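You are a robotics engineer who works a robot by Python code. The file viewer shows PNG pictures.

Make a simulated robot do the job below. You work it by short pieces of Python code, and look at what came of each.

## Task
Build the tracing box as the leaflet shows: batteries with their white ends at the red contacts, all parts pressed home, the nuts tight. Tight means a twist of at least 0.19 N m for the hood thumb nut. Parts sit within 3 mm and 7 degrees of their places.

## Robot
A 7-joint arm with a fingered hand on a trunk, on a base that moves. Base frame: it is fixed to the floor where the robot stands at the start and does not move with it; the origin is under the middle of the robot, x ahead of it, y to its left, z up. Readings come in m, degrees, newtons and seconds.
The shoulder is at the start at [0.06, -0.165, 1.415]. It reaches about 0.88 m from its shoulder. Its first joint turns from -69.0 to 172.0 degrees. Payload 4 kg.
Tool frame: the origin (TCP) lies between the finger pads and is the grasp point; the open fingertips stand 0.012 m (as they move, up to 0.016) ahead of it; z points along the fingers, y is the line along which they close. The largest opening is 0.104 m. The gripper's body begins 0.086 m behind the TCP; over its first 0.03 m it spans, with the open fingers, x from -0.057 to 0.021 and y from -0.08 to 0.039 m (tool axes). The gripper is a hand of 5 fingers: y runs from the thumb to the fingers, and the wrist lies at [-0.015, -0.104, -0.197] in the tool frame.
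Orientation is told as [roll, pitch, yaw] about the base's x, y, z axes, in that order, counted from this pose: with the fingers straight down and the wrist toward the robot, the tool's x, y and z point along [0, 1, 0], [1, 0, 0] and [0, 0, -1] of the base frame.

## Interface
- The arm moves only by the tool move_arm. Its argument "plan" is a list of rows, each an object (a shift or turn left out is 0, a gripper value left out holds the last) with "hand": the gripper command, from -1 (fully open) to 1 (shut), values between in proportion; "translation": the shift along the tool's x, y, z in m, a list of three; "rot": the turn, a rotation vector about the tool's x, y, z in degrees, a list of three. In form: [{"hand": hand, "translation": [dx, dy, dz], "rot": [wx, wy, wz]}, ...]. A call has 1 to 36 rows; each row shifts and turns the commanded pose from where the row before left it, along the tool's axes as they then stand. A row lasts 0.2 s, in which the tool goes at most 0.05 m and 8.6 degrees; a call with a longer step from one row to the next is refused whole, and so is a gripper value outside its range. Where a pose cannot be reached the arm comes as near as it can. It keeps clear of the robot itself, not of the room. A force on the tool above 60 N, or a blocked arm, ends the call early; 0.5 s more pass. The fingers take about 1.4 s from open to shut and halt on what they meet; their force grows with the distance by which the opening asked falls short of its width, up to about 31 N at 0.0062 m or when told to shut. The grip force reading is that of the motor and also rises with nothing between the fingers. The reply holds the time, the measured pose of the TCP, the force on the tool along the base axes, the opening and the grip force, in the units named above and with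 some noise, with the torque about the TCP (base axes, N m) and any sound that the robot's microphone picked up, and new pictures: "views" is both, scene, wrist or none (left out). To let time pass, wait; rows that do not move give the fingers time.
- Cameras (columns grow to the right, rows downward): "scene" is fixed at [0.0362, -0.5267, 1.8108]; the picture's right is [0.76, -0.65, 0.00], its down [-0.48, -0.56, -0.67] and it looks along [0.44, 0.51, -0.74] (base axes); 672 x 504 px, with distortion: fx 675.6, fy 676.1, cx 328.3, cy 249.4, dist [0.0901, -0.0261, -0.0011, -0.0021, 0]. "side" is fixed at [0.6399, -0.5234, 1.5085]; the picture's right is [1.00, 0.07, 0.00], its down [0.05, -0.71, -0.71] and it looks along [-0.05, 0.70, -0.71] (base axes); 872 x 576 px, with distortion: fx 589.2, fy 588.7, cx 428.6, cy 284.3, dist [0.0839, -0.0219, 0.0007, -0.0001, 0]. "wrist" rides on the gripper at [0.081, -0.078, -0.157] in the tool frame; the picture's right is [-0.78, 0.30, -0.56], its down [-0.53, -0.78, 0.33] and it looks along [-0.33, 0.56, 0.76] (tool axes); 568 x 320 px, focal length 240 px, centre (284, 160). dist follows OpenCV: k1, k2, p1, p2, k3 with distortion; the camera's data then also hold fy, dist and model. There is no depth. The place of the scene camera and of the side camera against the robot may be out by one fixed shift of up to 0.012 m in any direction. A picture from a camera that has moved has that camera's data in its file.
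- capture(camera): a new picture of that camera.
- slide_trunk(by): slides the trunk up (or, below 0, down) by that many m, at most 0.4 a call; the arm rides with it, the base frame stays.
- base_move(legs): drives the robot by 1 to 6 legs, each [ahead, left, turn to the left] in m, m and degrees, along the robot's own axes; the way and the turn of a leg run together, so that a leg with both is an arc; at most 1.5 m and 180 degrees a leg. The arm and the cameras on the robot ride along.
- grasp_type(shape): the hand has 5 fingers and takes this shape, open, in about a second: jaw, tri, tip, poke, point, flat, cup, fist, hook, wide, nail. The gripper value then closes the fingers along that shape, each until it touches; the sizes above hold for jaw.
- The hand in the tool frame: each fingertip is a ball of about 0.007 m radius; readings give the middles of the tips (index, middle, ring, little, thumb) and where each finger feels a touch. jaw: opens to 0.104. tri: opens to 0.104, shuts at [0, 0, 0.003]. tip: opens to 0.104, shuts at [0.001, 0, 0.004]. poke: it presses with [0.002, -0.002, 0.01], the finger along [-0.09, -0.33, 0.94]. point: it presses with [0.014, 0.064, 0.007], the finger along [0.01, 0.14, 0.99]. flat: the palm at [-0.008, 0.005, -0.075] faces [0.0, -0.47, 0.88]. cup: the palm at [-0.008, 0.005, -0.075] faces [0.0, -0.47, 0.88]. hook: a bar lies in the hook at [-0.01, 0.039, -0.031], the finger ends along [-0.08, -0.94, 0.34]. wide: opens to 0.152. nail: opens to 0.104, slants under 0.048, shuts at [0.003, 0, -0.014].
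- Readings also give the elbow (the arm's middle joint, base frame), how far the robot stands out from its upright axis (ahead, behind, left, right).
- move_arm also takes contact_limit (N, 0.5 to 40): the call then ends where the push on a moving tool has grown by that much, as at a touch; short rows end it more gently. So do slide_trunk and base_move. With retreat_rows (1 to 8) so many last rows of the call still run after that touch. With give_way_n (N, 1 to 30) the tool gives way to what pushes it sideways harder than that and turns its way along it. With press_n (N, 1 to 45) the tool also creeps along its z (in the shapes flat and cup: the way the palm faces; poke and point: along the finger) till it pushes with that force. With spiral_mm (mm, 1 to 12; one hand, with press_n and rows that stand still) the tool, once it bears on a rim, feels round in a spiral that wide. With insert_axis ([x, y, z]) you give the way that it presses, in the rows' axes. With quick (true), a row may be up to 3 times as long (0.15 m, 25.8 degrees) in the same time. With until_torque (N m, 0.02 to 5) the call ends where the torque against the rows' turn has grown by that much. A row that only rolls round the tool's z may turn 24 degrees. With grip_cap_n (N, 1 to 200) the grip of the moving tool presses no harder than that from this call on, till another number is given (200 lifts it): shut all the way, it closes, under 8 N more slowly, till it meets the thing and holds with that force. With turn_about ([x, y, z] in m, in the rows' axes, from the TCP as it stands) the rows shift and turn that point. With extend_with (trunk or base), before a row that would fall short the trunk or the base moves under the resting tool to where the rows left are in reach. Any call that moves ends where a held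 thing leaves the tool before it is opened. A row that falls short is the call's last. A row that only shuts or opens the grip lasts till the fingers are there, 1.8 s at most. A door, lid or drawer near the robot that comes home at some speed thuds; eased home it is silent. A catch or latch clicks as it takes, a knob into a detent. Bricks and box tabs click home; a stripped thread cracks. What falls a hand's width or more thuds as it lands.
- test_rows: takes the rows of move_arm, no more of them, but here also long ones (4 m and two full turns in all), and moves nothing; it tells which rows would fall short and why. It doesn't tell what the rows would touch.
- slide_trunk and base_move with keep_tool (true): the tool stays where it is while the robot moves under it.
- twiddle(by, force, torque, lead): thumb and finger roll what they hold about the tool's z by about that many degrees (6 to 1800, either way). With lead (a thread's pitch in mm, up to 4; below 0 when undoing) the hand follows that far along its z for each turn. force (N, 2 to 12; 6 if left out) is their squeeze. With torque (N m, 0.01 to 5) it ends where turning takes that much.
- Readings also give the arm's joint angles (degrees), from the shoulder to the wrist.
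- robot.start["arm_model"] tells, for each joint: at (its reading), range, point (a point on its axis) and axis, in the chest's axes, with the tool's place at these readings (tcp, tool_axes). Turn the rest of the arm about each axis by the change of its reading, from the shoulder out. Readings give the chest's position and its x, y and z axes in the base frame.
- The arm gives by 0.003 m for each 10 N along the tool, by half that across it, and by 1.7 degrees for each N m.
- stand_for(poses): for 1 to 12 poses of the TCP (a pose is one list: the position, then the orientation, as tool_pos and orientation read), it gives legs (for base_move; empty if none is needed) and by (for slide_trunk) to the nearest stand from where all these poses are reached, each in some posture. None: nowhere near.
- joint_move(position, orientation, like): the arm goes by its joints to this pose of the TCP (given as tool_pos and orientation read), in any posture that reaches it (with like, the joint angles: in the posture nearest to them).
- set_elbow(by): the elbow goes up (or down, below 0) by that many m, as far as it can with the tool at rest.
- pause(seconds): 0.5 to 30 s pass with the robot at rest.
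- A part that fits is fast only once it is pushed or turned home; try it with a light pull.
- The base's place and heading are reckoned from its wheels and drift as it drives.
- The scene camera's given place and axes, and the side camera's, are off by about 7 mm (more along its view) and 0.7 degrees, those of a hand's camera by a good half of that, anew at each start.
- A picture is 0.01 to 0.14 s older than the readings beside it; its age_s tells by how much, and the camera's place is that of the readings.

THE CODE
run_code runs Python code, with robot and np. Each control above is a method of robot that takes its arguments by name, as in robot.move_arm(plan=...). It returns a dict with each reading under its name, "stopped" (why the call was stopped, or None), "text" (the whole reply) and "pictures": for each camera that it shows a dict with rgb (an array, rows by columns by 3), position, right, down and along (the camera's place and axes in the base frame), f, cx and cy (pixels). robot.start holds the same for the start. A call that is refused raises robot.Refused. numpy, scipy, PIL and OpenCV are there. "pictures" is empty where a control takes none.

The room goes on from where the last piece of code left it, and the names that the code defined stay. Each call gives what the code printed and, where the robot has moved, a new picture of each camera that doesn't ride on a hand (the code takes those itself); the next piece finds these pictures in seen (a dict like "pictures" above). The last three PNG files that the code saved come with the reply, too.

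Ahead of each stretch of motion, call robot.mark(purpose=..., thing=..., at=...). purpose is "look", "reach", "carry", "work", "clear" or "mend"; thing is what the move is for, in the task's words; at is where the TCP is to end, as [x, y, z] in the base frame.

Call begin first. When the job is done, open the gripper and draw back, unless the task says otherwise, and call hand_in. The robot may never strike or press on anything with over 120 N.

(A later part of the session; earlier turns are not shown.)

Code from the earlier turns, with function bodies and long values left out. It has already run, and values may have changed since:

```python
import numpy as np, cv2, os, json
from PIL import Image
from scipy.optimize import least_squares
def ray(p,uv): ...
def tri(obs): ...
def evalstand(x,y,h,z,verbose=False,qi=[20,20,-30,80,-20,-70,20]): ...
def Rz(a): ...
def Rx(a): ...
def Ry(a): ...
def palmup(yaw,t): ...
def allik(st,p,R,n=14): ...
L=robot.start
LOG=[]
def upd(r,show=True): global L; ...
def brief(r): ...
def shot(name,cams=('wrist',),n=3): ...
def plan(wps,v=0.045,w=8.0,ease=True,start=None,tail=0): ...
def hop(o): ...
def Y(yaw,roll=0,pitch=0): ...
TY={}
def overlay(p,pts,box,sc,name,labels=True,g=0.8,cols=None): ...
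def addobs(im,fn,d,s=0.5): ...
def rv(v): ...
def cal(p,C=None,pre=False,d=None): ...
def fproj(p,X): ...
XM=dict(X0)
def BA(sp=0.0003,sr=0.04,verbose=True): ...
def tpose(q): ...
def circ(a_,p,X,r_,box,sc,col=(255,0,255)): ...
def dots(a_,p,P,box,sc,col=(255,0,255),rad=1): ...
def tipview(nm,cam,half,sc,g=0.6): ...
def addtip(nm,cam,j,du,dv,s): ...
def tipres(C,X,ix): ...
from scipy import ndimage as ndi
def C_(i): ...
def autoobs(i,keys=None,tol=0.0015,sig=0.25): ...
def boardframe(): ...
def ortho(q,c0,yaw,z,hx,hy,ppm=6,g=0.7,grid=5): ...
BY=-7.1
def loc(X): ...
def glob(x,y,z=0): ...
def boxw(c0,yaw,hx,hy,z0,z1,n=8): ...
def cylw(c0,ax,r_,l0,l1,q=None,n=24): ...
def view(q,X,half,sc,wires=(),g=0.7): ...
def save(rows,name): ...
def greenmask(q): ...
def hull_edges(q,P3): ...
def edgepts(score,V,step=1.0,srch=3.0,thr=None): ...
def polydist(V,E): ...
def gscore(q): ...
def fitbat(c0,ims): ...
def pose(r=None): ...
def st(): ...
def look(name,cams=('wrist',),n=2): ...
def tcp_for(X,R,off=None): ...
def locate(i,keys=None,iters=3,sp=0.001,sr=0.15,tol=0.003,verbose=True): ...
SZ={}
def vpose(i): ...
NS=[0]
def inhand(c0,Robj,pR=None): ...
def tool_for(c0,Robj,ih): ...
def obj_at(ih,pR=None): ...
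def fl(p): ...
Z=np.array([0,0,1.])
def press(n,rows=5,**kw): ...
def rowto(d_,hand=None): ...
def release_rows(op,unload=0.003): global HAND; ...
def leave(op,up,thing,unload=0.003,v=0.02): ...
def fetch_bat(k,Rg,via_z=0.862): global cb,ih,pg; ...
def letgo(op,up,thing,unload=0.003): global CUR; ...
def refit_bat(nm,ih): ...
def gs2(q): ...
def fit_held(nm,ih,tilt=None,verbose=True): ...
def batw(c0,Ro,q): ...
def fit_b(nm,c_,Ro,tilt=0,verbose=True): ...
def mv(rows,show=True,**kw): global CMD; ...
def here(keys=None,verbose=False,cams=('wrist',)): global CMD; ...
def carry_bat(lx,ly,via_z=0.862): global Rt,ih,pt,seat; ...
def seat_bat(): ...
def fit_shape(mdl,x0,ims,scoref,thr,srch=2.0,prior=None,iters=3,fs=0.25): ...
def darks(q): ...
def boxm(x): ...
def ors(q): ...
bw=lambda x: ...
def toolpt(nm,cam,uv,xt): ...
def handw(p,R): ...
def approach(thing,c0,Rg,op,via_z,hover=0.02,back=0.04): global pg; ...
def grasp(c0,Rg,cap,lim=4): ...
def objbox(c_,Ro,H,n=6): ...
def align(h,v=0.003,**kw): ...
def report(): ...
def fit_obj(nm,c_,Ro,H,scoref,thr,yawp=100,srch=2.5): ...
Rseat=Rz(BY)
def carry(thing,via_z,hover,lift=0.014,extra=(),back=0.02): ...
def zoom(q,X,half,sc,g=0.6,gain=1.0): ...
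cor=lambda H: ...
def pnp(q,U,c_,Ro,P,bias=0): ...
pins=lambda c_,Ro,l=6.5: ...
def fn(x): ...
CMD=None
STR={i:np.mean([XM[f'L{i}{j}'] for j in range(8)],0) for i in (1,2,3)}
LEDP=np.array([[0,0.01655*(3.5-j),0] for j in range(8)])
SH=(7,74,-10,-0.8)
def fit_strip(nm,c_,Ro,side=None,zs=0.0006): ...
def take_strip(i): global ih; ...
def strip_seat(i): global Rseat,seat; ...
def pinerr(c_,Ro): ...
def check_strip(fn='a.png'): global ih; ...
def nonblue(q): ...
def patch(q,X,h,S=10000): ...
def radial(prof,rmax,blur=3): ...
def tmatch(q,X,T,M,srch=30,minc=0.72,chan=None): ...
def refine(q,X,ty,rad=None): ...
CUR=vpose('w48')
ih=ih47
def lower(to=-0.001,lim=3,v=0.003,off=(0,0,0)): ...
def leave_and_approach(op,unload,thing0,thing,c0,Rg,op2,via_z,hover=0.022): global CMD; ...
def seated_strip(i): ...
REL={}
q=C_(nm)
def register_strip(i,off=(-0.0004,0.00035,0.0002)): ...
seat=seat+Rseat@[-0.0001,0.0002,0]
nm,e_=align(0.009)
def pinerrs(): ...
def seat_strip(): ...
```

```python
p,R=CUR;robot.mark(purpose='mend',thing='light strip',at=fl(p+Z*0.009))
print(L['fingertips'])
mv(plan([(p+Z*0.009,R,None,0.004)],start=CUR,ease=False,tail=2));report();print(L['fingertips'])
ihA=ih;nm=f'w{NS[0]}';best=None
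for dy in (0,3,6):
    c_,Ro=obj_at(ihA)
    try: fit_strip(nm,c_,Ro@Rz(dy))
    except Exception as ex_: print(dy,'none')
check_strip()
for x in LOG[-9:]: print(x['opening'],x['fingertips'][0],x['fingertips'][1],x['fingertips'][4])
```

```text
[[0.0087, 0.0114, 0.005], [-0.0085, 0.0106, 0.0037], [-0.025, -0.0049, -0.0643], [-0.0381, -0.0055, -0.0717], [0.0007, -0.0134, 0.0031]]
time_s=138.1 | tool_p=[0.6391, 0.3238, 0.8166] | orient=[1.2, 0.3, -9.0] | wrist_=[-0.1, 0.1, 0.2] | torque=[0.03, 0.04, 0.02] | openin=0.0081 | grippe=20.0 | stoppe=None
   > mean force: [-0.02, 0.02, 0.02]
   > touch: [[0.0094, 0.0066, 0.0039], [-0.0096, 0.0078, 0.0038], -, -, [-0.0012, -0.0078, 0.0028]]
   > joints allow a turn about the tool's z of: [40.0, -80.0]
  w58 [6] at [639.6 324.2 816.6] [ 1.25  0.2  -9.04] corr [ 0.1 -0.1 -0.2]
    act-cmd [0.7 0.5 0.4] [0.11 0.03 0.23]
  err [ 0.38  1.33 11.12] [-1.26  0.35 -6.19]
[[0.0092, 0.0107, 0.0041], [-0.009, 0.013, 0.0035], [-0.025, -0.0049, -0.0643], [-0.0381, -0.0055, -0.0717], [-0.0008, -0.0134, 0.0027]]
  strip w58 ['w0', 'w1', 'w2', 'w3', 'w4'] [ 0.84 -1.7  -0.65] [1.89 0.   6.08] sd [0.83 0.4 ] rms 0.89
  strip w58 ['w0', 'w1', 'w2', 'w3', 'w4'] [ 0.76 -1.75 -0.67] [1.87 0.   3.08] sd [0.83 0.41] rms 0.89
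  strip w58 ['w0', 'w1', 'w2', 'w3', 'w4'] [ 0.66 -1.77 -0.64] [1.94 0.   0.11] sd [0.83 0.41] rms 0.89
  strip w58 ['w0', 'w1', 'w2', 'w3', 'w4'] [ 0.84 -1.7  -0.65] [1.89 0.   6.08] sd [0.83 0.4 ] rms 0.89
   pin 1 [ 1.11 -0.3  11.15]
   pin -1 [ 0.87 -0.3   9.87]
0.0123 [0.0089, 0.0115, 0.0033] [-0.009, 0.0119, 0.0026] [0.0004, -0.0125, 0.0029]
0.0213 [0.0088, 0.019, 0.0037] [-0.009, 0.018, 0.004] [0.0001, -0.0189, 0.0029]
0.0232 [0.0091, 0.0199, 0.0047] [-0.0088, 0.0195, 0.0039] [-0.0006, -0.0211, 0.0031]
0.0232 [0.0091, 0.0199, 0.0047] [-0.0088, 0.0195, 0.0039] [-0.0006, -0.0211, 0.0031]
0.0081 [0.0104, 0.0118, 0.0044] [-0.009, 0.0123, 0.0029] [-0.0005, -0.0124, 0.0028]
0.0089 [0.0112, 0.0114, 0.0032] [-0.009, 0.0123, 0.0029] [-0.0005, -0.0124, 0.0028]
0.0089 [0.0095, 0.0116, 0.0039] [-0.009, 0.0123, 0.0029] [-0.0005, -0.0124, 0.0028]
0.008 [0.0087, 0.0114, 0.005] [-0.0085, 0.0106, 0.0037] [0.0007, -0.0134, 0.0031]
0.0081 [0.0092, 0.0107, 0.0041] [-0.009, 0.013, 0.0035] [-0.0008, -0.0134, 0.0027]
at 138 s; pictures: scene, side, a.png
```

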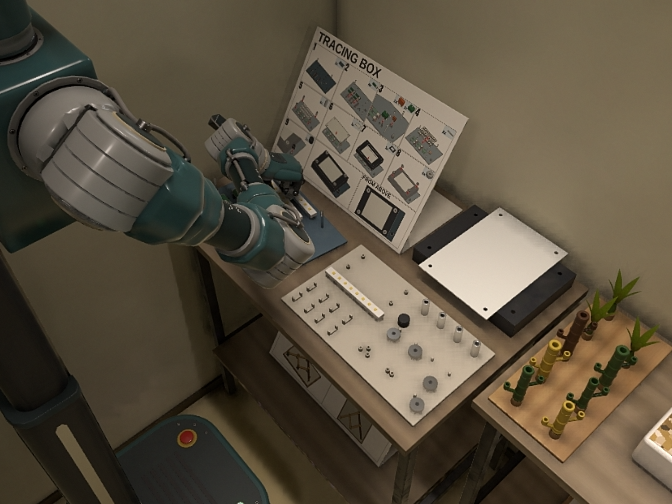

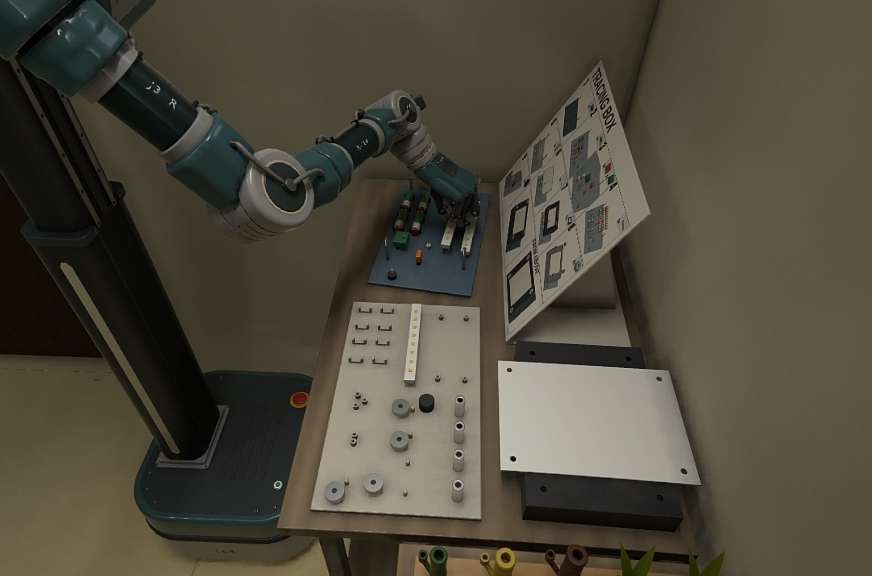

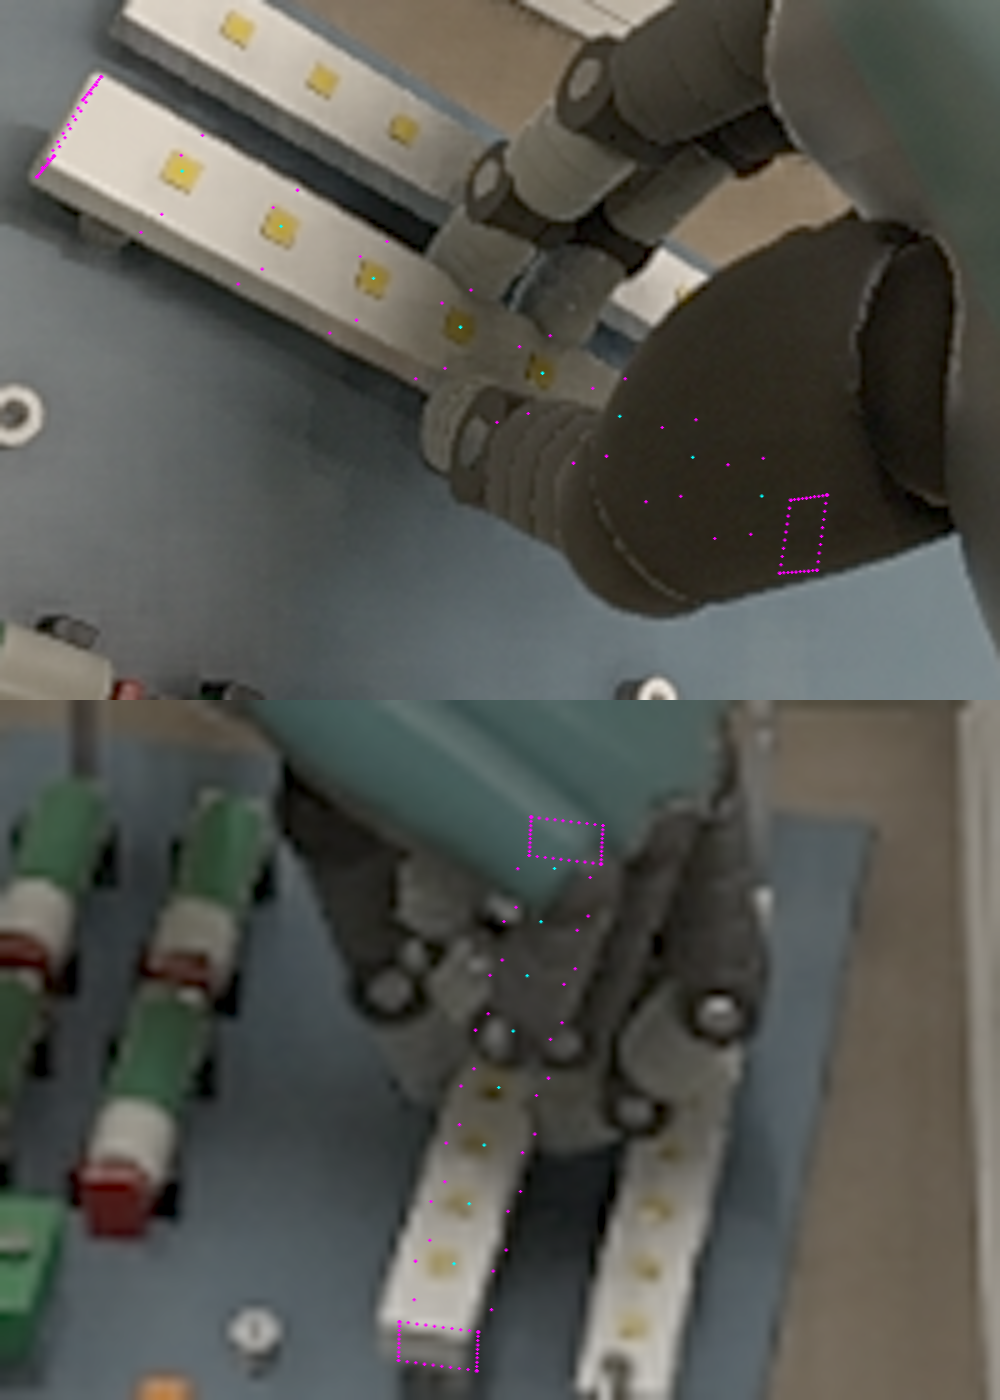

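```python
o=shot('k1',('side','scene','wrist'),5);qs=cal(o['side']);p,R=CUR
z1,f1=zoom(qs,p,28,18,0.45);Image.fromarray(z1).save('a.png')
qw=C_('w58');qw['rgb']=o['wrist']['rgb'];z2,f2=zoom(qw,p+R@[0,0.02,-0.01],42,12,0.55);Image.fromarray(z2).save('b.png')
```

```text
at 138 s; pictures: a.png, b.png
```

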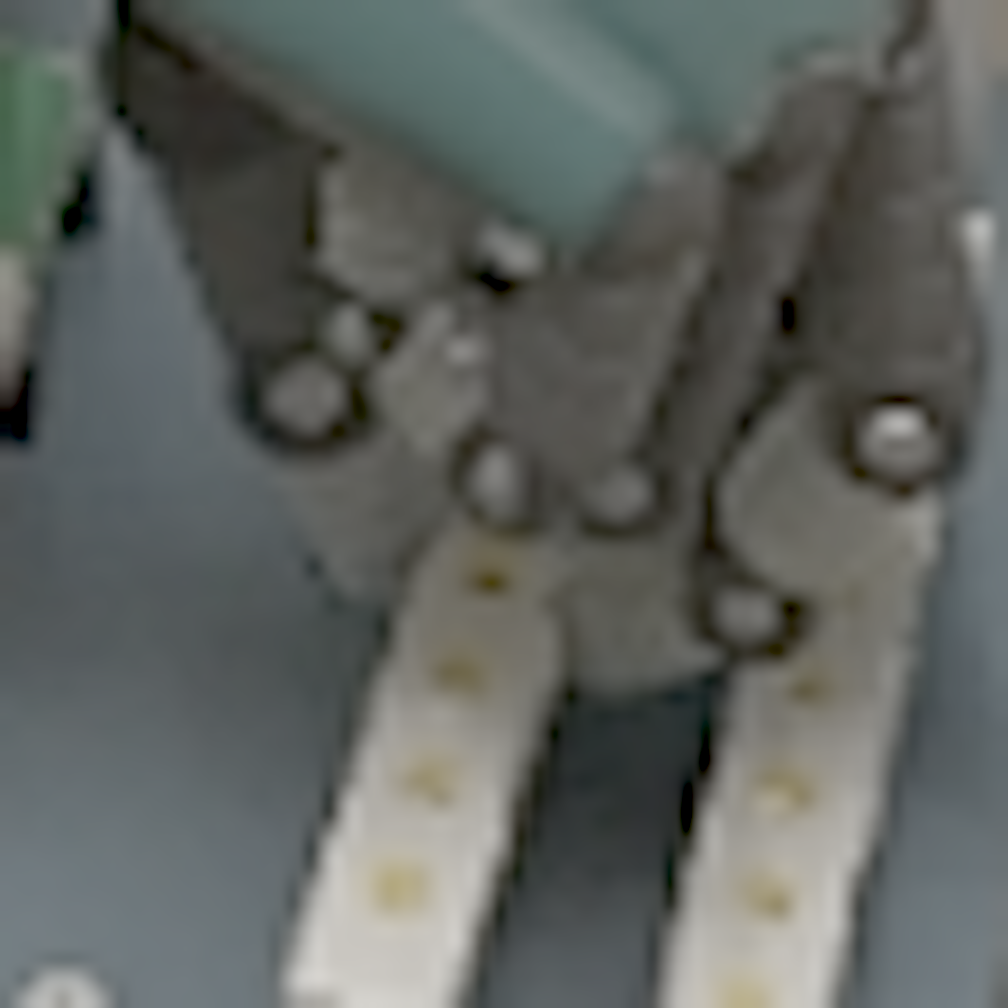

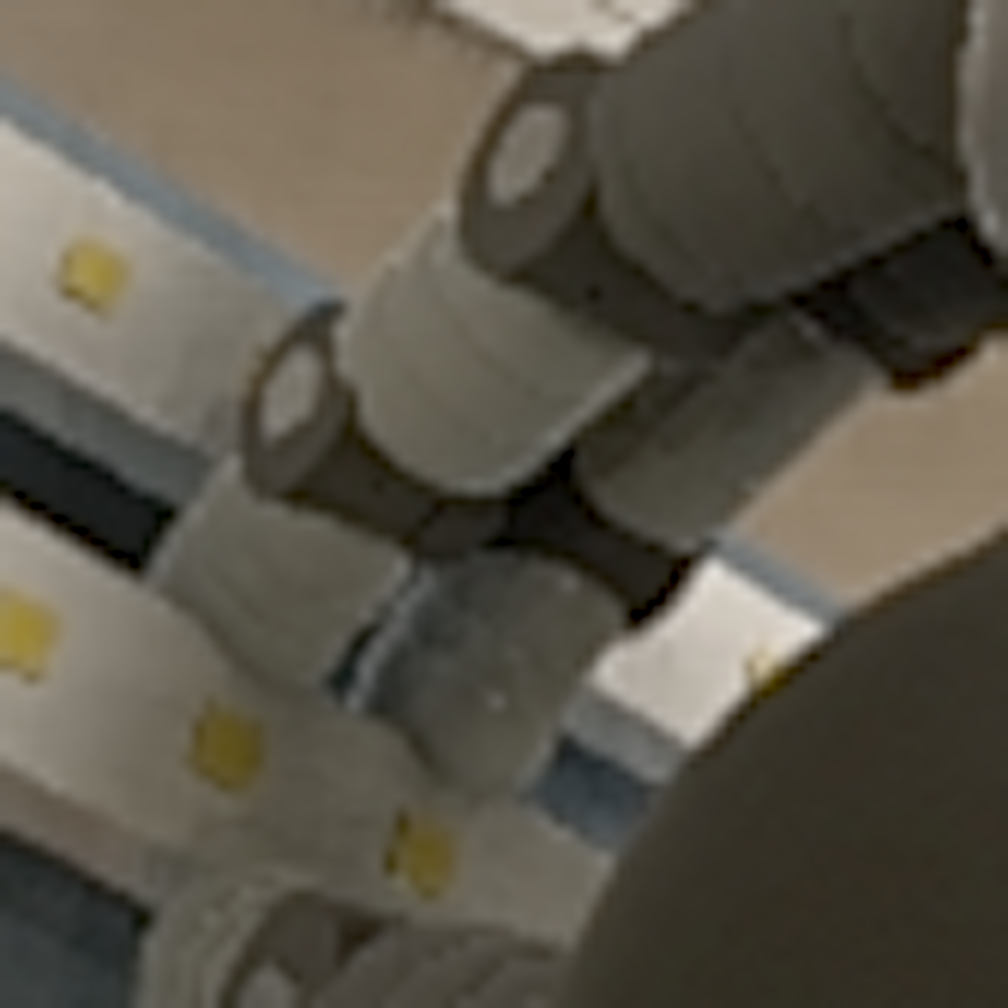

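```python
def tp(q,uv,xt):
    p,R=CUR;o_,d=ray(q,uv);o_=R.T@(o_-p);d=R.T@d;return np.round((o_+d*(xt-o_[0])/d[0])*1000,1)
for k,uv,xts in (('midDIP',(748,615),(-0.015,-0.017)),('midPIP',(897,440),(-0.016,-0.018)),('thIP',(305,400),(-0.008,-0.01))): print(k,[tp(qs,f1(*uv),x_) for x_ in xts])
for k,uv,xts in (('idxDIP',(293,388),(0.015,0.017)),('idxPIP',(528,150),(0.016,0.018))): print(k,[tp(qw,f2(*uv),x_) for x_ in xts])
print('midDIP r-end',tp(qw,f2(665,580),-0.016))
c_,Ro=obj_at(ih)
sd_=cal(o['side']);c_,Ro=fit_strip('w58',c_+Ro@[-0.0005,0,0],Ro@Rz(-1.0),side=sd_);pinerr(c_,Ro);ih=inhand(c_,Ro);print(ih[0]*1000)
```

```text
midDIP [array([-15. ,  26.5,  -4.5]), array([-17. ,  26.7,  -6.2])]
midPIP [array([-16. ,  40.3, -30.4]), array([-18. ,  40.5, -32.1])]
thIP [array([ -8. , -20.7, -18.1]), array([-10. , -20.3, -19.8])]
idxDIP [array([15. , 23.4, -3.2]), array([17. , 20.4, -7.8])]
idxPIP [array([ 16. ,  32.9, -26.9]), array([ 18. ,  29.5, -30.9])]
midDIP r-end [-16.   25.2  -6.7]
  strip w58 ['w0', 'w1', 'w2', 'w3', 'w4'] [ 0.58 -0.06 -0.18] [-0.16 -0.    0.92] sd [0.77 0.37] rms 0.82
   pin 1 [ 1.27 -0.42 10.8 ]
   pin -1 [ 0.86 -0.41  9.85]
[ 0.0481 -0.1318  0.5725]
at 138 s; pictures: none, as the robot has not moved
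```

```python
def fit_strip(nm,c_,Ro,side=None,zs=0.0006):
    q=C_(nm);x=np.zeros(6);po=lambda x:(c_+Ro@x[:3],Ro@rv(x[3:]))
    for it in range(4):
        c2,R2=po(x);ob=[]
        for qq in [q]+([side] if side is not None else []):
            for j in (range(4) if qq is q else (5,6,7)):
                X=c2+R2@LEDP[j];r_=refine(qq,X,'led',0.004 if (it<2 and qq is not q) else None)
                if r_ and np.linalg.norm(r_[1]-X)<(0.005 if it<2 else 0.0015) and abs(r_[2]/SZ['led']-1)<(0.15 if qq is q else 0.35): ob.append((qq,j,r_[0]))
        def fn(x):
            c2,R2=po(x);return np.r_[np.concatenate([(fproj(qq,c2+R2@LEDP[j])[0]-uv)/(0.12 if qq is q else 0.2) for qq,j,uv in ob]),x[:2]/0.003,x[2]/zs,x[3]/0.03,x[4]/0.001,x[5]/0.1]
        r_=least_squares(fn,x,x_scale=0.001);x=r_.x
    sd=np.sqrt(np.diag(np.linalg.inv(r_.jac.T@r_.jac)))
    print('  strip',nm,[('w' if qq is q else 's')+str(j) for qq,j,_ in ob],np.round(x[:3]*1000,2),np.round(np.degrees(x[3:]),2),'sd',np.round(np.degrees(sd[[3,5]]),2),'rms',round(np.sqrt(np.mean(r_.fun[:-6]**2)),2))
    return po(x)
# reference: how the side camera sees the seated far strip
for j in (4,5,6,7):
    r_=refine(sd_,XM[f'B3{j}'],'led')
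    if r_: print('side offset on seated',j,Rz(BY).T@(r_[1]-XM[f'B3{j}'])*1000)
check_strip();check_strip()
```

```text
side offset on seated 5 [-0.5786 -0.8733  0.    ]
side offset on seated 6 [-0.1775 -0.4683  0.    ]
side offset on seated 7 [-0.3466 -0.3008  0.    ]
  strip w58 ['w0', 'w1', 'w2', 'w3', 's6'] [-0.06 -0.25 -0.34] [-1.37  0.   -0.98] sd [0.76 0.36] rms 1.32
   pin 1 [ 2.22 -1.06  9.02]
   pin -1 [-0.23 -1.02 10.95]
  strip w58 ['w0', 'w1', 'w2', 'w3'] [ 0.18  0.26 -0.1 ] [2.06 0.   1.19] sd [1.03 0.51] rms 0.46
   pin 1 [ 1.16 -0.22 11.09]
   pin -1 [ 1.2  -0.2   8.68]
at 138 s; pictures: a.png
```

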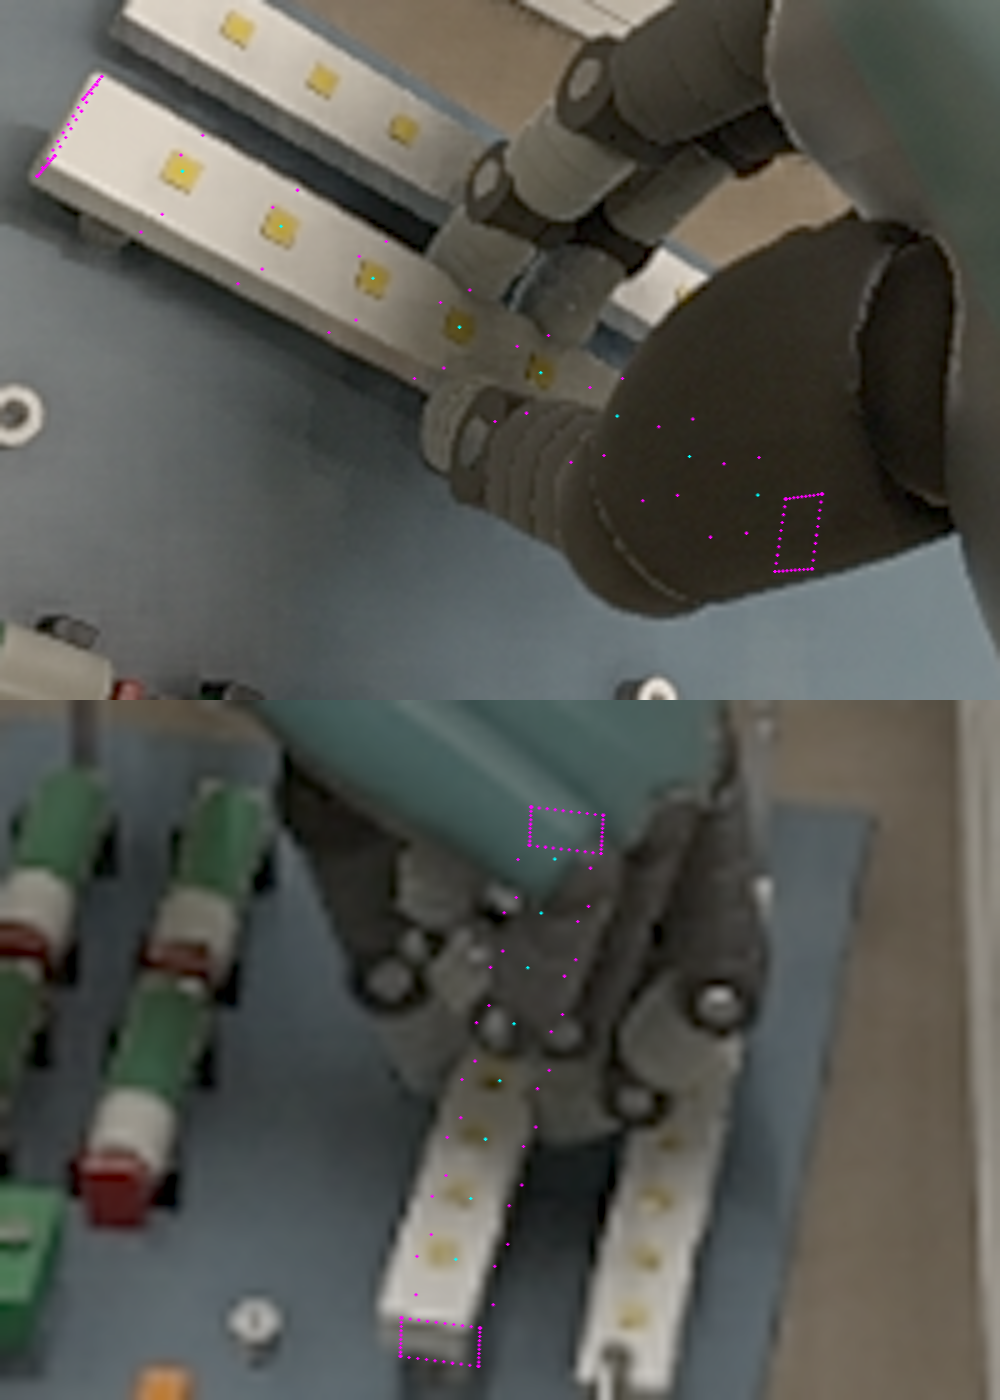

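```python
def ledc(q,X,srch=0.005):
    A=patch(q,X,110);s_=((A[...,0]+A[...,1])/2-A[...,2])/(A.mean(2)+10)*150
    g_=np.arange(-110,111)/1e4;gx,gy=np.meshgrid(g_,g_);rr=np.hypot(gx,gy)
    sm=ndi.gaussian_filter(s_,12)-ndi.gaussian_filter(s_,35);sm[rr>srch]=-99;iy,ix_=np.unravel_index(sm.argmax(),sm.shape)
    if sm.max()<3.0 or rr[iy,ix_]>srch-0.0003: return None
    cx,cy=gx[iy,ix_],gy[iy,ix_]
    for it in range(3):
        r2=np.hypot(gx-cx,gy-cy);bg=np.median(s_[(r2>0.004)&(r2<0.0055)]);w_=np.clip(s_-bg-0.25*(s_[r2<0.002].max()-bg),0,None)*(r2<0.004);cx,cy=(gx*w_).sum()/w_.sum(),(gy*w_).sum()/w_.sum()
    Xn=X+[cx,cy,0];return fproj(q,Xn)[0],Xn,sm.max()
def fit_strip3(nm,c_,Ro,fixed,zs=0.0015,use=None):
    q=C_(nm);x=np.zeros(6);po=lambda x:(c_+Ro@x[:3],Ro@rv(x[3:]));offs={}
    for qq in fixed:
        d_=[(r_[0]-fproj(qq,XM[k])[0]) for k in TY if k[0]=='B' and k[2] in '567' for r_ in [ledc(qq,XM[k],0.002)] if r_]
        offs[qq['cam']]=np.median(d_,0) if len(d_)>1 else np.zeros(2)
    for it in range(3):
        c2,R2=po(x);ob=[]
        for j in range(4):
            X=c2+R2@LEDP[j];r_=refine(q,X,'led')
            if r_ and abs(r_[2]/SZ['led']-1)<0.15: ob.append((q,j,r_[0],0.12))
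        for qq in fixed:
            for j in (use or {'side':(5,6,7),'scene':(6,7)})[qq['cam']]:
                r_=ledc(qq,c2+R2@LEDP[j],0.005 if it==0 else 0.0025)
                if r_: ob.append((qq,j,r_[0]-offs[qq['cam']],0.2))
        def fn(x):
            c2,R2=po(x);return np.r_[np.concatenate([(fproj(qq,c2+R2@LEDP[j])[0]-uv)/s_ for qq,j,uv,s_ in ob]),x[:2]/0.003,x[2]/zs,x[3]/0.08,x[4]/0.001,x[5]/0.1]
        r_=least_squares(fn,x,x_scale=0.001,loss='soft_l1',f_scale=2);x=r_.x
    sd=np.sqrt(np.diag(np.linalg.inv(r_.jac.T@r_.jac)))
    print('  strip',nm,[qq['cam'][:2]+str(j) for qq,j,_,_ in ob],np.round(x[:3]*1000,2),np.round(np.degrees(x[3:]),2),'sd',np.round(sd[2]*1000,2),np.round(np.degrees(sd[[3,5]]),2),'res',np.round(r_.fun[:-6],1),offs)
    return po(x)
def check_strip(fn='a.png',scene=True):
    global ih
    nm=f'w{NS[0]}';o=shot('tmp',('side','scene'),5);F=[cal(o['side'])]+([cal(o['scene'])] if scene else [])
    c_,Ro=fit_strip3(nm,*obj_at(ih),F);ih=inhand(c_,Ro);pinerr(c_,Ro);q=C_(nm);print('   ih',ih[0]*1000)
    w_=[objbox(c_,Ro,SH,10),LEDP@Ro.T+c_];e_=c_+Ro@[0,-0.04,0]
    save([[view(q,c_,(100,60),5,w_,g=0.6)],[view(cal(o['side']),e_,25,10,w_,g=0.6),view(cal(o['scene']),e_,25,10,w_,g=0.6)]],fn)
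check_strip();check_strip()
```

```text
strip w58 ['wr0', 'wr1', 'wr2', 'wr3', 'si5', 'si6', 'si7'] [-0.33 -0.2   0.29] [-2.01  0.   -1.24] sd 0.41 [0.75 0.34] res [ 0.4 -1.3 -1.3 -0.2 -0.9  0.4  2.1  2.4  0.7  1.4  0.7  0.   1.6 -0.9] {'side': array([-0.288 ,  0.1637]), 'scene': array([0.0383, 0.1975])}
   pin 1 [ 2.13 -1.    9.27]
   pin -1 [-0.42 -0.96 11.09]
   ih [-0.1548 -0.3344  0.7206]
  strip w58 ['wr0', 'wr1', 'wr2', 'wr3', 'si5', 'si6', 'si7'] [ 0.02 -0.02 -0.02] [-0.09  0.   -0.04] sd 0.41 [0.75 0.34] res [ 0.4 -1.2 -1.3 -0.3 -0.9  0.4  2.1  2.3  0.7  1.3  0.8  0.1  1.5 -1. ] {'side': array([-0.284 ,  0.1643]), 'scene': array([0.0318, 0.1986])}
   pin 1 [ 2.18 -1.04  9.15]
   pin -1 [-0.45 -1.   11.16]
   ih [-0.1737 -0.3168  0.744 ]
at 138 s; pictures: a.png
```

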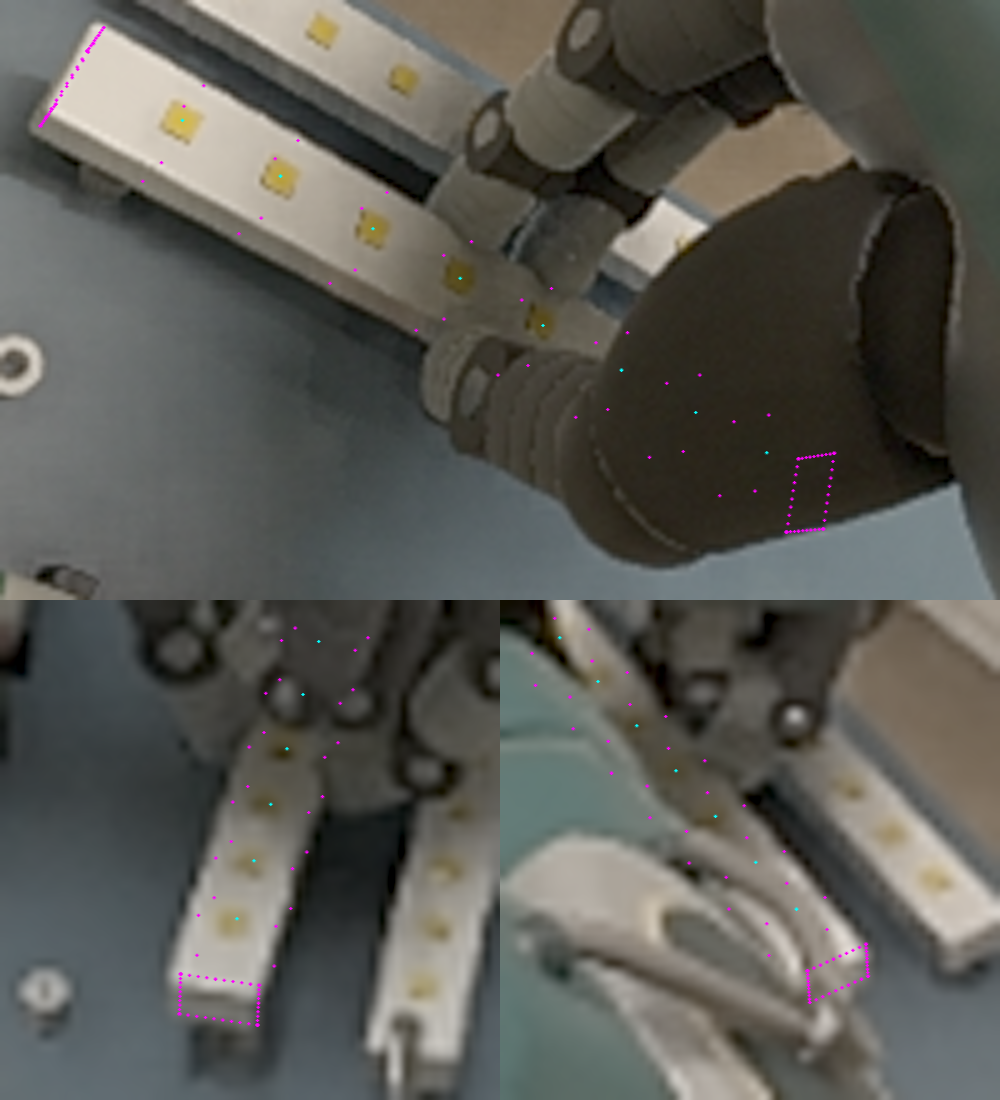

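```python
def fit_strip3(nm,c_,Ro,fixed,zs=0.0012):
    q=C_(nm);x=np.zeros(6);po=lambda x:(c_+Ro@x[:3],Ro@rv(x[3:]));offs={}
    for qq in fixed:
        d_=[(r_[0]-fproj(qq,XM[k])[0]) for k in TY if k[0]=='B' and k[2] in '567' for r_ in [ledc(qq,XM[k],0.002)] if r_]
        offs[qq['cam']]=np.median(d_,0) if len(d_)>1 else np.zeros(2)
    for it in range(3):
        c2,R2=po(x);ob=[]
        for j,s_ in zip(range(5),(0.1,0.12,0.2,0.5,0.7)):
            X=c2+R2@LEDP[j];r_=ledc(q,X,0.005 if it==0 else 0.0025)
            if r_: ob.append((q,j,r_[0],s_))
        for qq in fixed:
            if qq['cam']!='side': continue
            for j,s_ in ((5,0.3),(6,0.17),(7,0.15)):
                r_=ledc(qq,c2+R2@LEDP[j],0.005 if it==0 else 0.0025)
                if r_: ob.append((qq,j,r_[0]-offs[qq['cam']],s_))
        def fn(x):
            c2,R2=po(x);return np.r_[np.concatenate([(fproj(qq,c2+R2@LEDP[j])[0]-uv)/s_ for qq,j,uv,s_ in ob]),x[:2]/0.003,x[2]/zs,x[3]/0.05,x[4]/0.001,x[5]/0.1]
        r_=least_squares(fn,x,x_scale=0.001,loss='soft_l1',f_scale=2);x=r_.x
    sd=np.sqrt(np.diag(np.linalg.inv(r_.jac.T@r_.jac)))
    print('  strip',nm,[qq['cam'][:2]+str(j) for qq,j,_,_ in ob],np.round(x[:3]*1000,2),np.round(np.degrees(x[3:]),2),'sd',np.round(sd[2]*1000,2),np.round(np.degrees(sd[[3,5]]),2),'res',np.round(r_.fun[:-6],1))
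    return po(x)
check_strip()
q=C_('w58')
for j in range(3): print(Rz(BY).T@(ledc(q,XM[f'B3{j}'],0.002)[1]-XM[f'B3{j}'])*1000)
```

```text
strip w58 ['wr0', 'wr1', 'wr2', 'wr3', 'wr4', 'si5', 'si6', 'si7'] [-0.33  0.06  0.19] [0.43 0.   0.15] sd 0.43 [0.7  0.31] res [ 0.7 -0.8 -0.7  0.4 -0.6  1.1  0.1  1.   0.5  1.5 -0.   0.7  0.2  0.1  1.5 -0.9]
   pin 1 [ 1.7  -0.84  9.79]
   pin -1 [-0.62 -0.81 10.9 ]
   ih [-0.1084 -0.6466  0.5527]
[-0.2449  0.1325  0.    ]
[-0.2316  0.1669  0.    ]
[-0.1681  0.139   0.    ]
at 138 s; pictures: a.png
```

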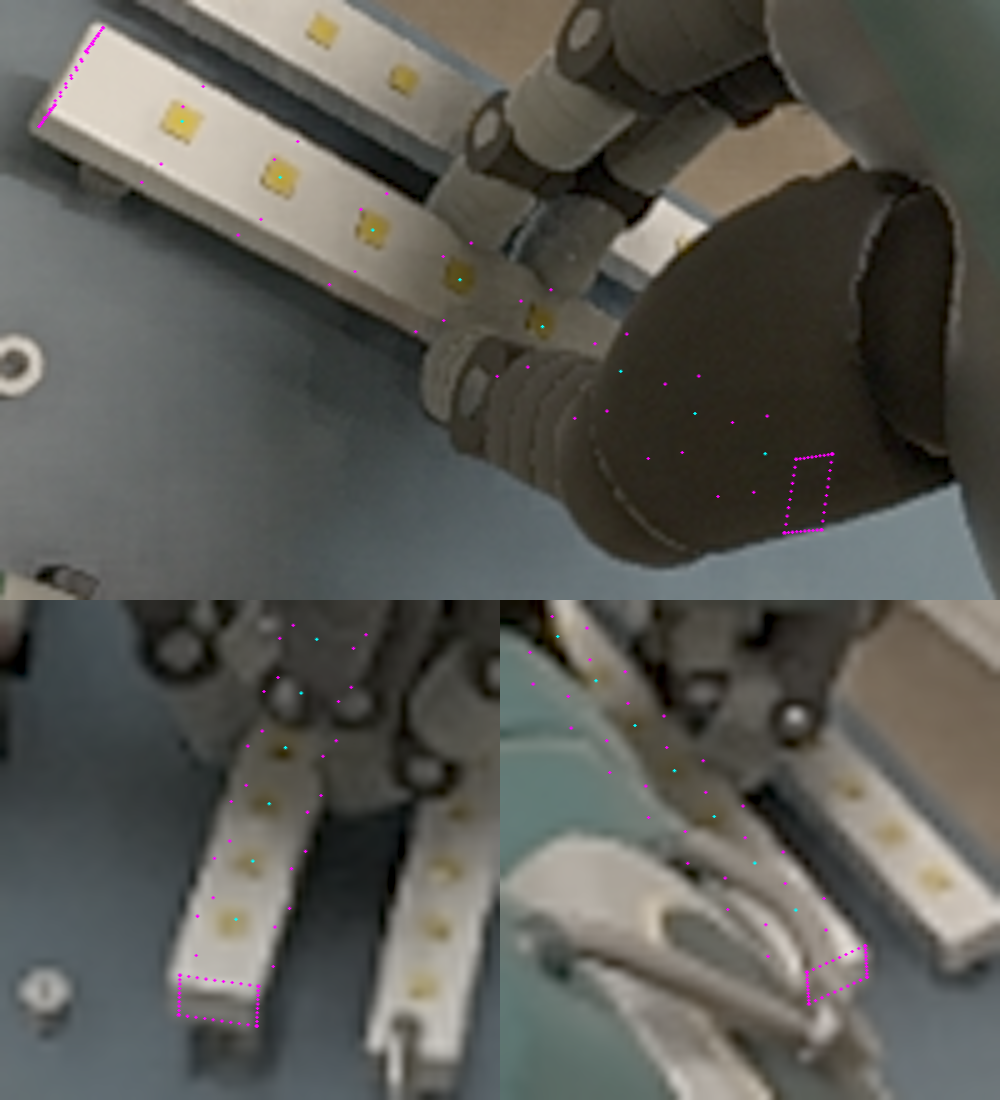

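```python
c_,Ro=obj_at(ih);ih=inhand(c_+Ro@[-0.00015,0,0],Ro@Rz(-0.15))
robot.mark(purpose='work',thing='light strip',at=fl(tool_for(seat,Rseat,ih)[0]))
nm,e_=align(0.0075);check_strip()
```

```text
time_s=138.8 | tool_p=[0.6376, 0.3251, 0.8143] | orient=[1.5, 0.0, -8.1] | wrist_=[0.7, 0.4, -0.7] | torque=[-0.01, 0.03, -0.01] | openin=0.0091 | grippe=20.5 | stoppe=None
   > touch: [[0.0087, 0.0065, 0.0046], [-0.0077, 0.0093, 0.003], -, -, [-0.0004, -0.0091, 0.0027]]
   > joints allow a turn about the tool's z of: [40.0, -70.0]
  w59 [6] at [638.9 325.1 813.3] [ 1.62 -0.02 -8.08] corr [ 1.1  0.2 -1. ]
    act-cmd [ 0.3  0.7 -0.1] [-0.06 -0.01 -0.06]
  err [-0.42  0.1   7.04] [-0.17 -0.04 -0.3 ]
  strip w59 ['wr0', 'wr1', 'wr2', 'wr3', 'wr4', 'si5', 'si6', 'si7'] [0.06 0.14 0.93] [1.74 0.   7.68] sd 0.44 [0.82 0.3 ] res [-0.2  0.   0.   0.1  0.  -0.4  0.3  0.   0.5  0.2 -0.1  0.5 -0.5  0.5  0.2 -0.2]
   pin 1 [-8.1   0.16  9.62]
   pin -1 [7.34 1.2  6.33]
   ih [ 0.0577 -0.743  -0.3726]
at 139 s; pictures: scene, side, a.png
```

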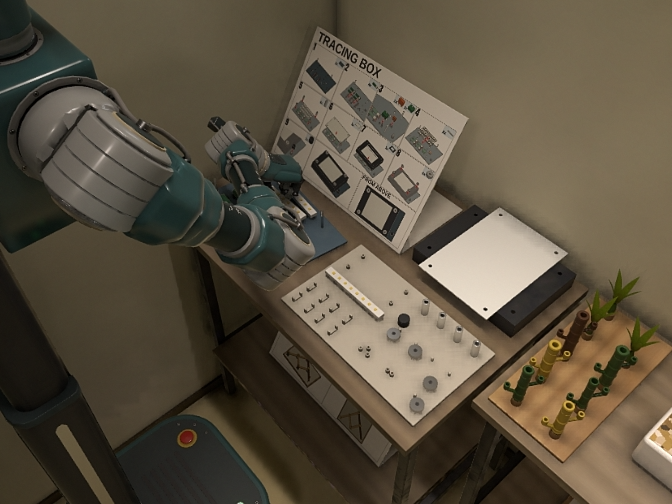

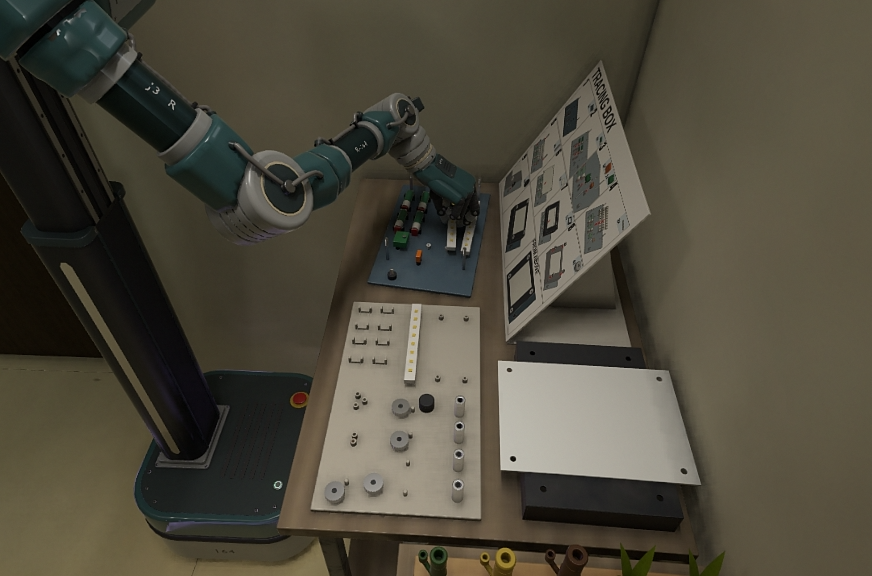

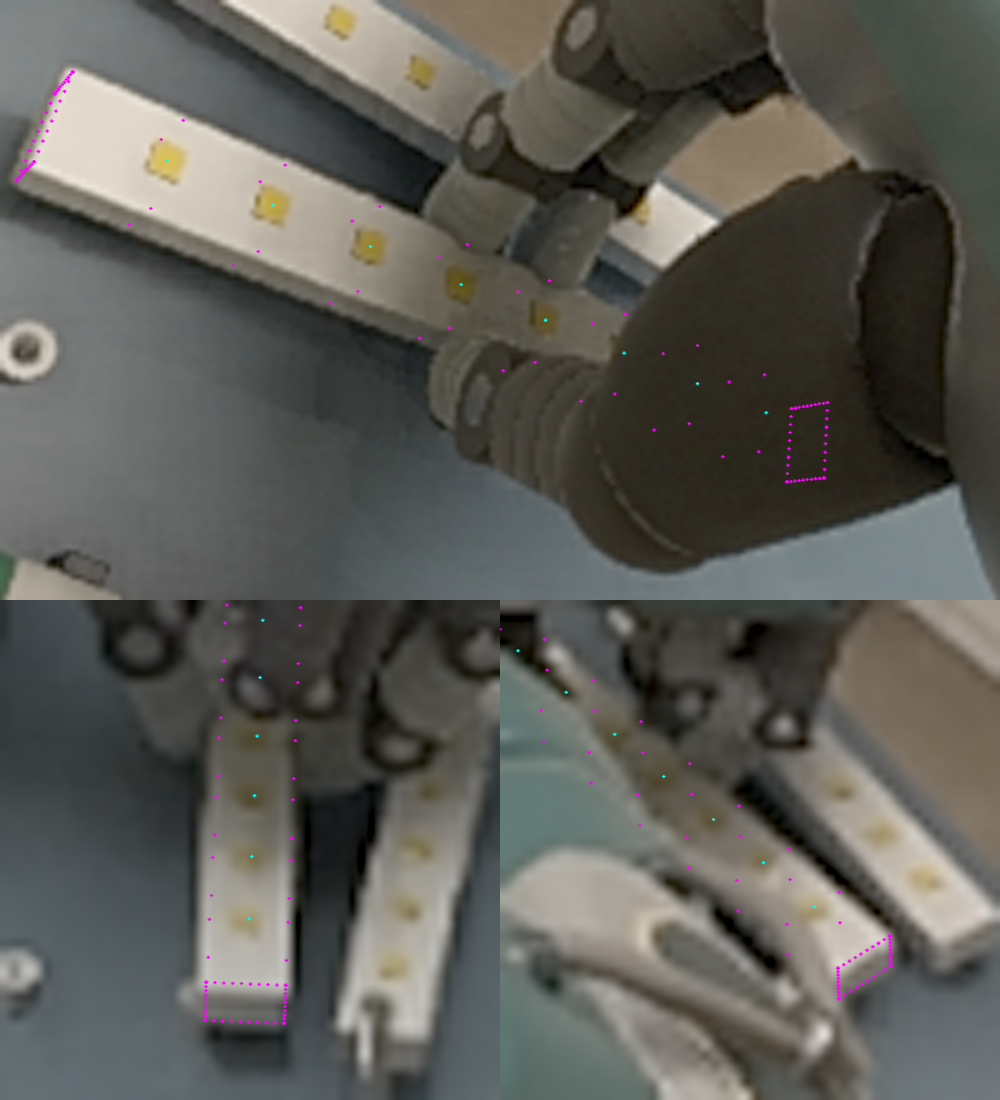

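```python
def strip_angle():
    q=robot.capture(camera='wrist')['pictures']['wrist'];A=q['rgb'].astype(np.float32);s_=((A[...,0]+A[...,1])/2-A[...,2])
    m=(s_>55);m[:150]=0;m[215:]=0;m[:,:200]=0;m[:,270:]=0;lab,n=ndi.label(m);cs_=np.array(ndi.center_of_mass(m,lab,range(1,n+1)))[:,::-1]
    return np.round(cs_[np.argsort(cs_[:,0])],1).tolist()
print(strip_angle())
for i in range(4):
    r=upd(robot.pause(seconds=0.5),False);print(r['time_s'],r['opening'],r['gripper_force'],r['fingertips'][0],r['fingertips'][1],r['fingertips'][4],strip_angle())
```

```text
[[215.0, 176.6], [236.2, 185.3], [250.0, 150.4], [255.6, 193.8], [265.8, 158.8]]
139.3 0.0093 20.0 [0.0088, 0.0097, 0.0042] [-0.008, 0.0132, 0.0033] [-0.0024, -0.0131, 0.0037] [[215.2, 175.6], [236.2, 185.0], [250.0, 150.4], [255.5, 193.2], [265.7, 158.4]]
139.8 0.0096 19.6 [0.0081, 0.0115, 0.0045] [-0.008, 0.0131, 0.0028] [-0.0024, -0.0131, 0.0037] [[216.4, 174.0], [237.0, 183.9], [249.8, 150.7], [256.0, 192.7], [265.5, 158.7]]
140.3 0.0087 20.4 [0.0093, 0.0108, 0.004] [-0.008, 0.0135, 0.0039] [-0.0015, -0.0129, 0.0033] [[215.6, 172.7], [236.4, 182.5], [250.0, 150.4], [255.4, 191.9], [265.6, 158.6]]
140.8 0.0087 19.8 [0.0093, 0.0108, 0.004] [-0.008, 0.0135, 0.0039] [-0.0015, -0.0129, 0.0033] [[215.5, 172.8], [236.4, 182.5], [250.0, 150.4], [255.5, 192.0], [265.5, 158.6]]
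at 141 s; pictures: scene, side
```

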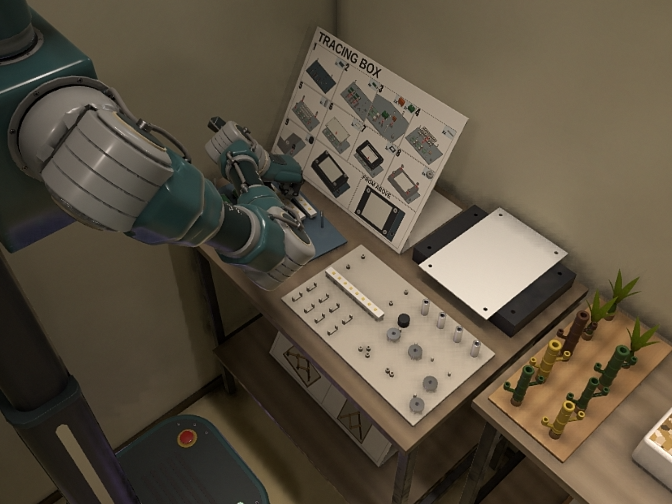

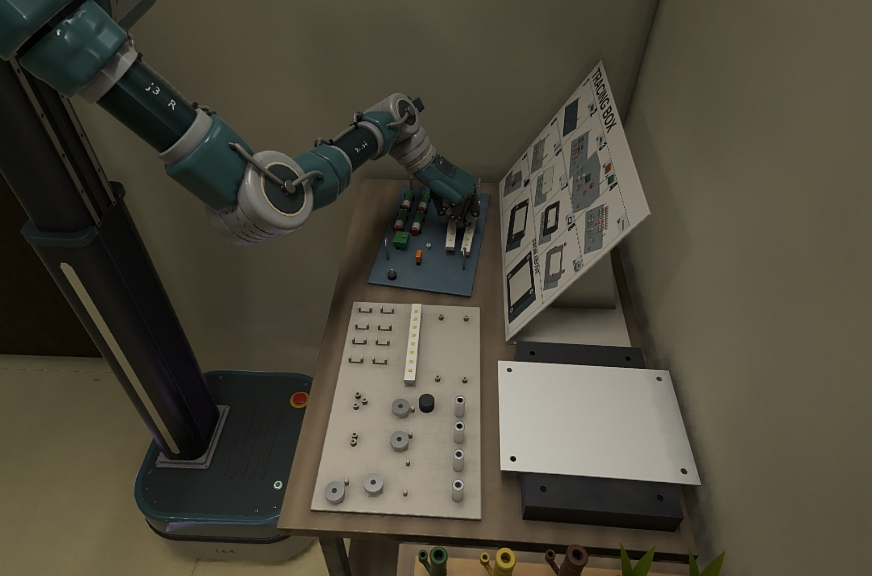

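```python
robot.mark(purpose='mend',thing='light strip',at=fl(CUR[0]))
r=mv([{'hand':1.0}]*3,grip_cap_n=10);print(r['fingertips'],strip_angle())
r=upd(robot.pause(seconds=0.5),False);print(r['opening'],r['gripper_force'],strip_angle())
here();c_,Ro=obj_at(ih);ih=inhand(c_,Ro@Rz(-3));check_strip()
```

```text
time_s=141.9 | tool_p=[0.6379, 0.3249, 0.8143] | orient=[1.6, 0.0, -8.0] | wrist_=[1.2, -0.7, 0.1] | torque=[-0.02, -0.03, 0.1] | openin=0.0091 | grippe=10.1 | stoppe=None
   > mean force: [1.13, -0.1, -0.62]
   > touch: [[0.0083, 0.007, 0.0038], [-0.0091, 0.0093, 0.0047], -, -, [0.0005, -0.0084, 0.0029]]
   > joints allow a turn about the tool's z of: [40.0, -70.0]
[[0.0097, 0.011, 0.0054], [-0.0094, 0.0135, 0.0047], [-0.025, -0.0049, -0.0643], [-0.0381, -0.0055, -0.0717], [0.0001, -0.0135, 0.0035]] [[214.7, 172.7], [235.7, 182.6], [250.0, 150.4], [254.7, 191.7], [265.6, 158.8]]
0.0096 9.8 [[214.8, 173.4], [235.6, 183.0], [250.1, 150.7], [254.8, 192.3], [265.6, 158.8]]
  w60 [5] at [639.1 325.  813.5] [ 1.62 -0.05 -7.99] corr [ 1.1  0.2 -0.8]
    act-cmd [0.5 0.6 0.2] [-0.06 -0.04  0.02]
  strip w60 ['wr0', 'wr1', 'wr2', 'wr3', 'wr4', 'si5', 'si6', 'si7'] [-0.24  0.93 -0.13] [0.46 0.   0.77] sd 0.42 [0.77 0.3 ] res [-0.1  0.2  0.1 -0.2 -0.  -0.3  0.1 -0.1  0.1  0.1 -0.5 -0.3 -0.7  0.7  0.4 -0.3]
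   pin 1 [-5.97  1.37 10.25]
   pin -1 [5.   1.94 5.98]
   ih [ 0.9645 -1.0694 -0.2447]
at 142 s; pictures: scene, side, a.png
```

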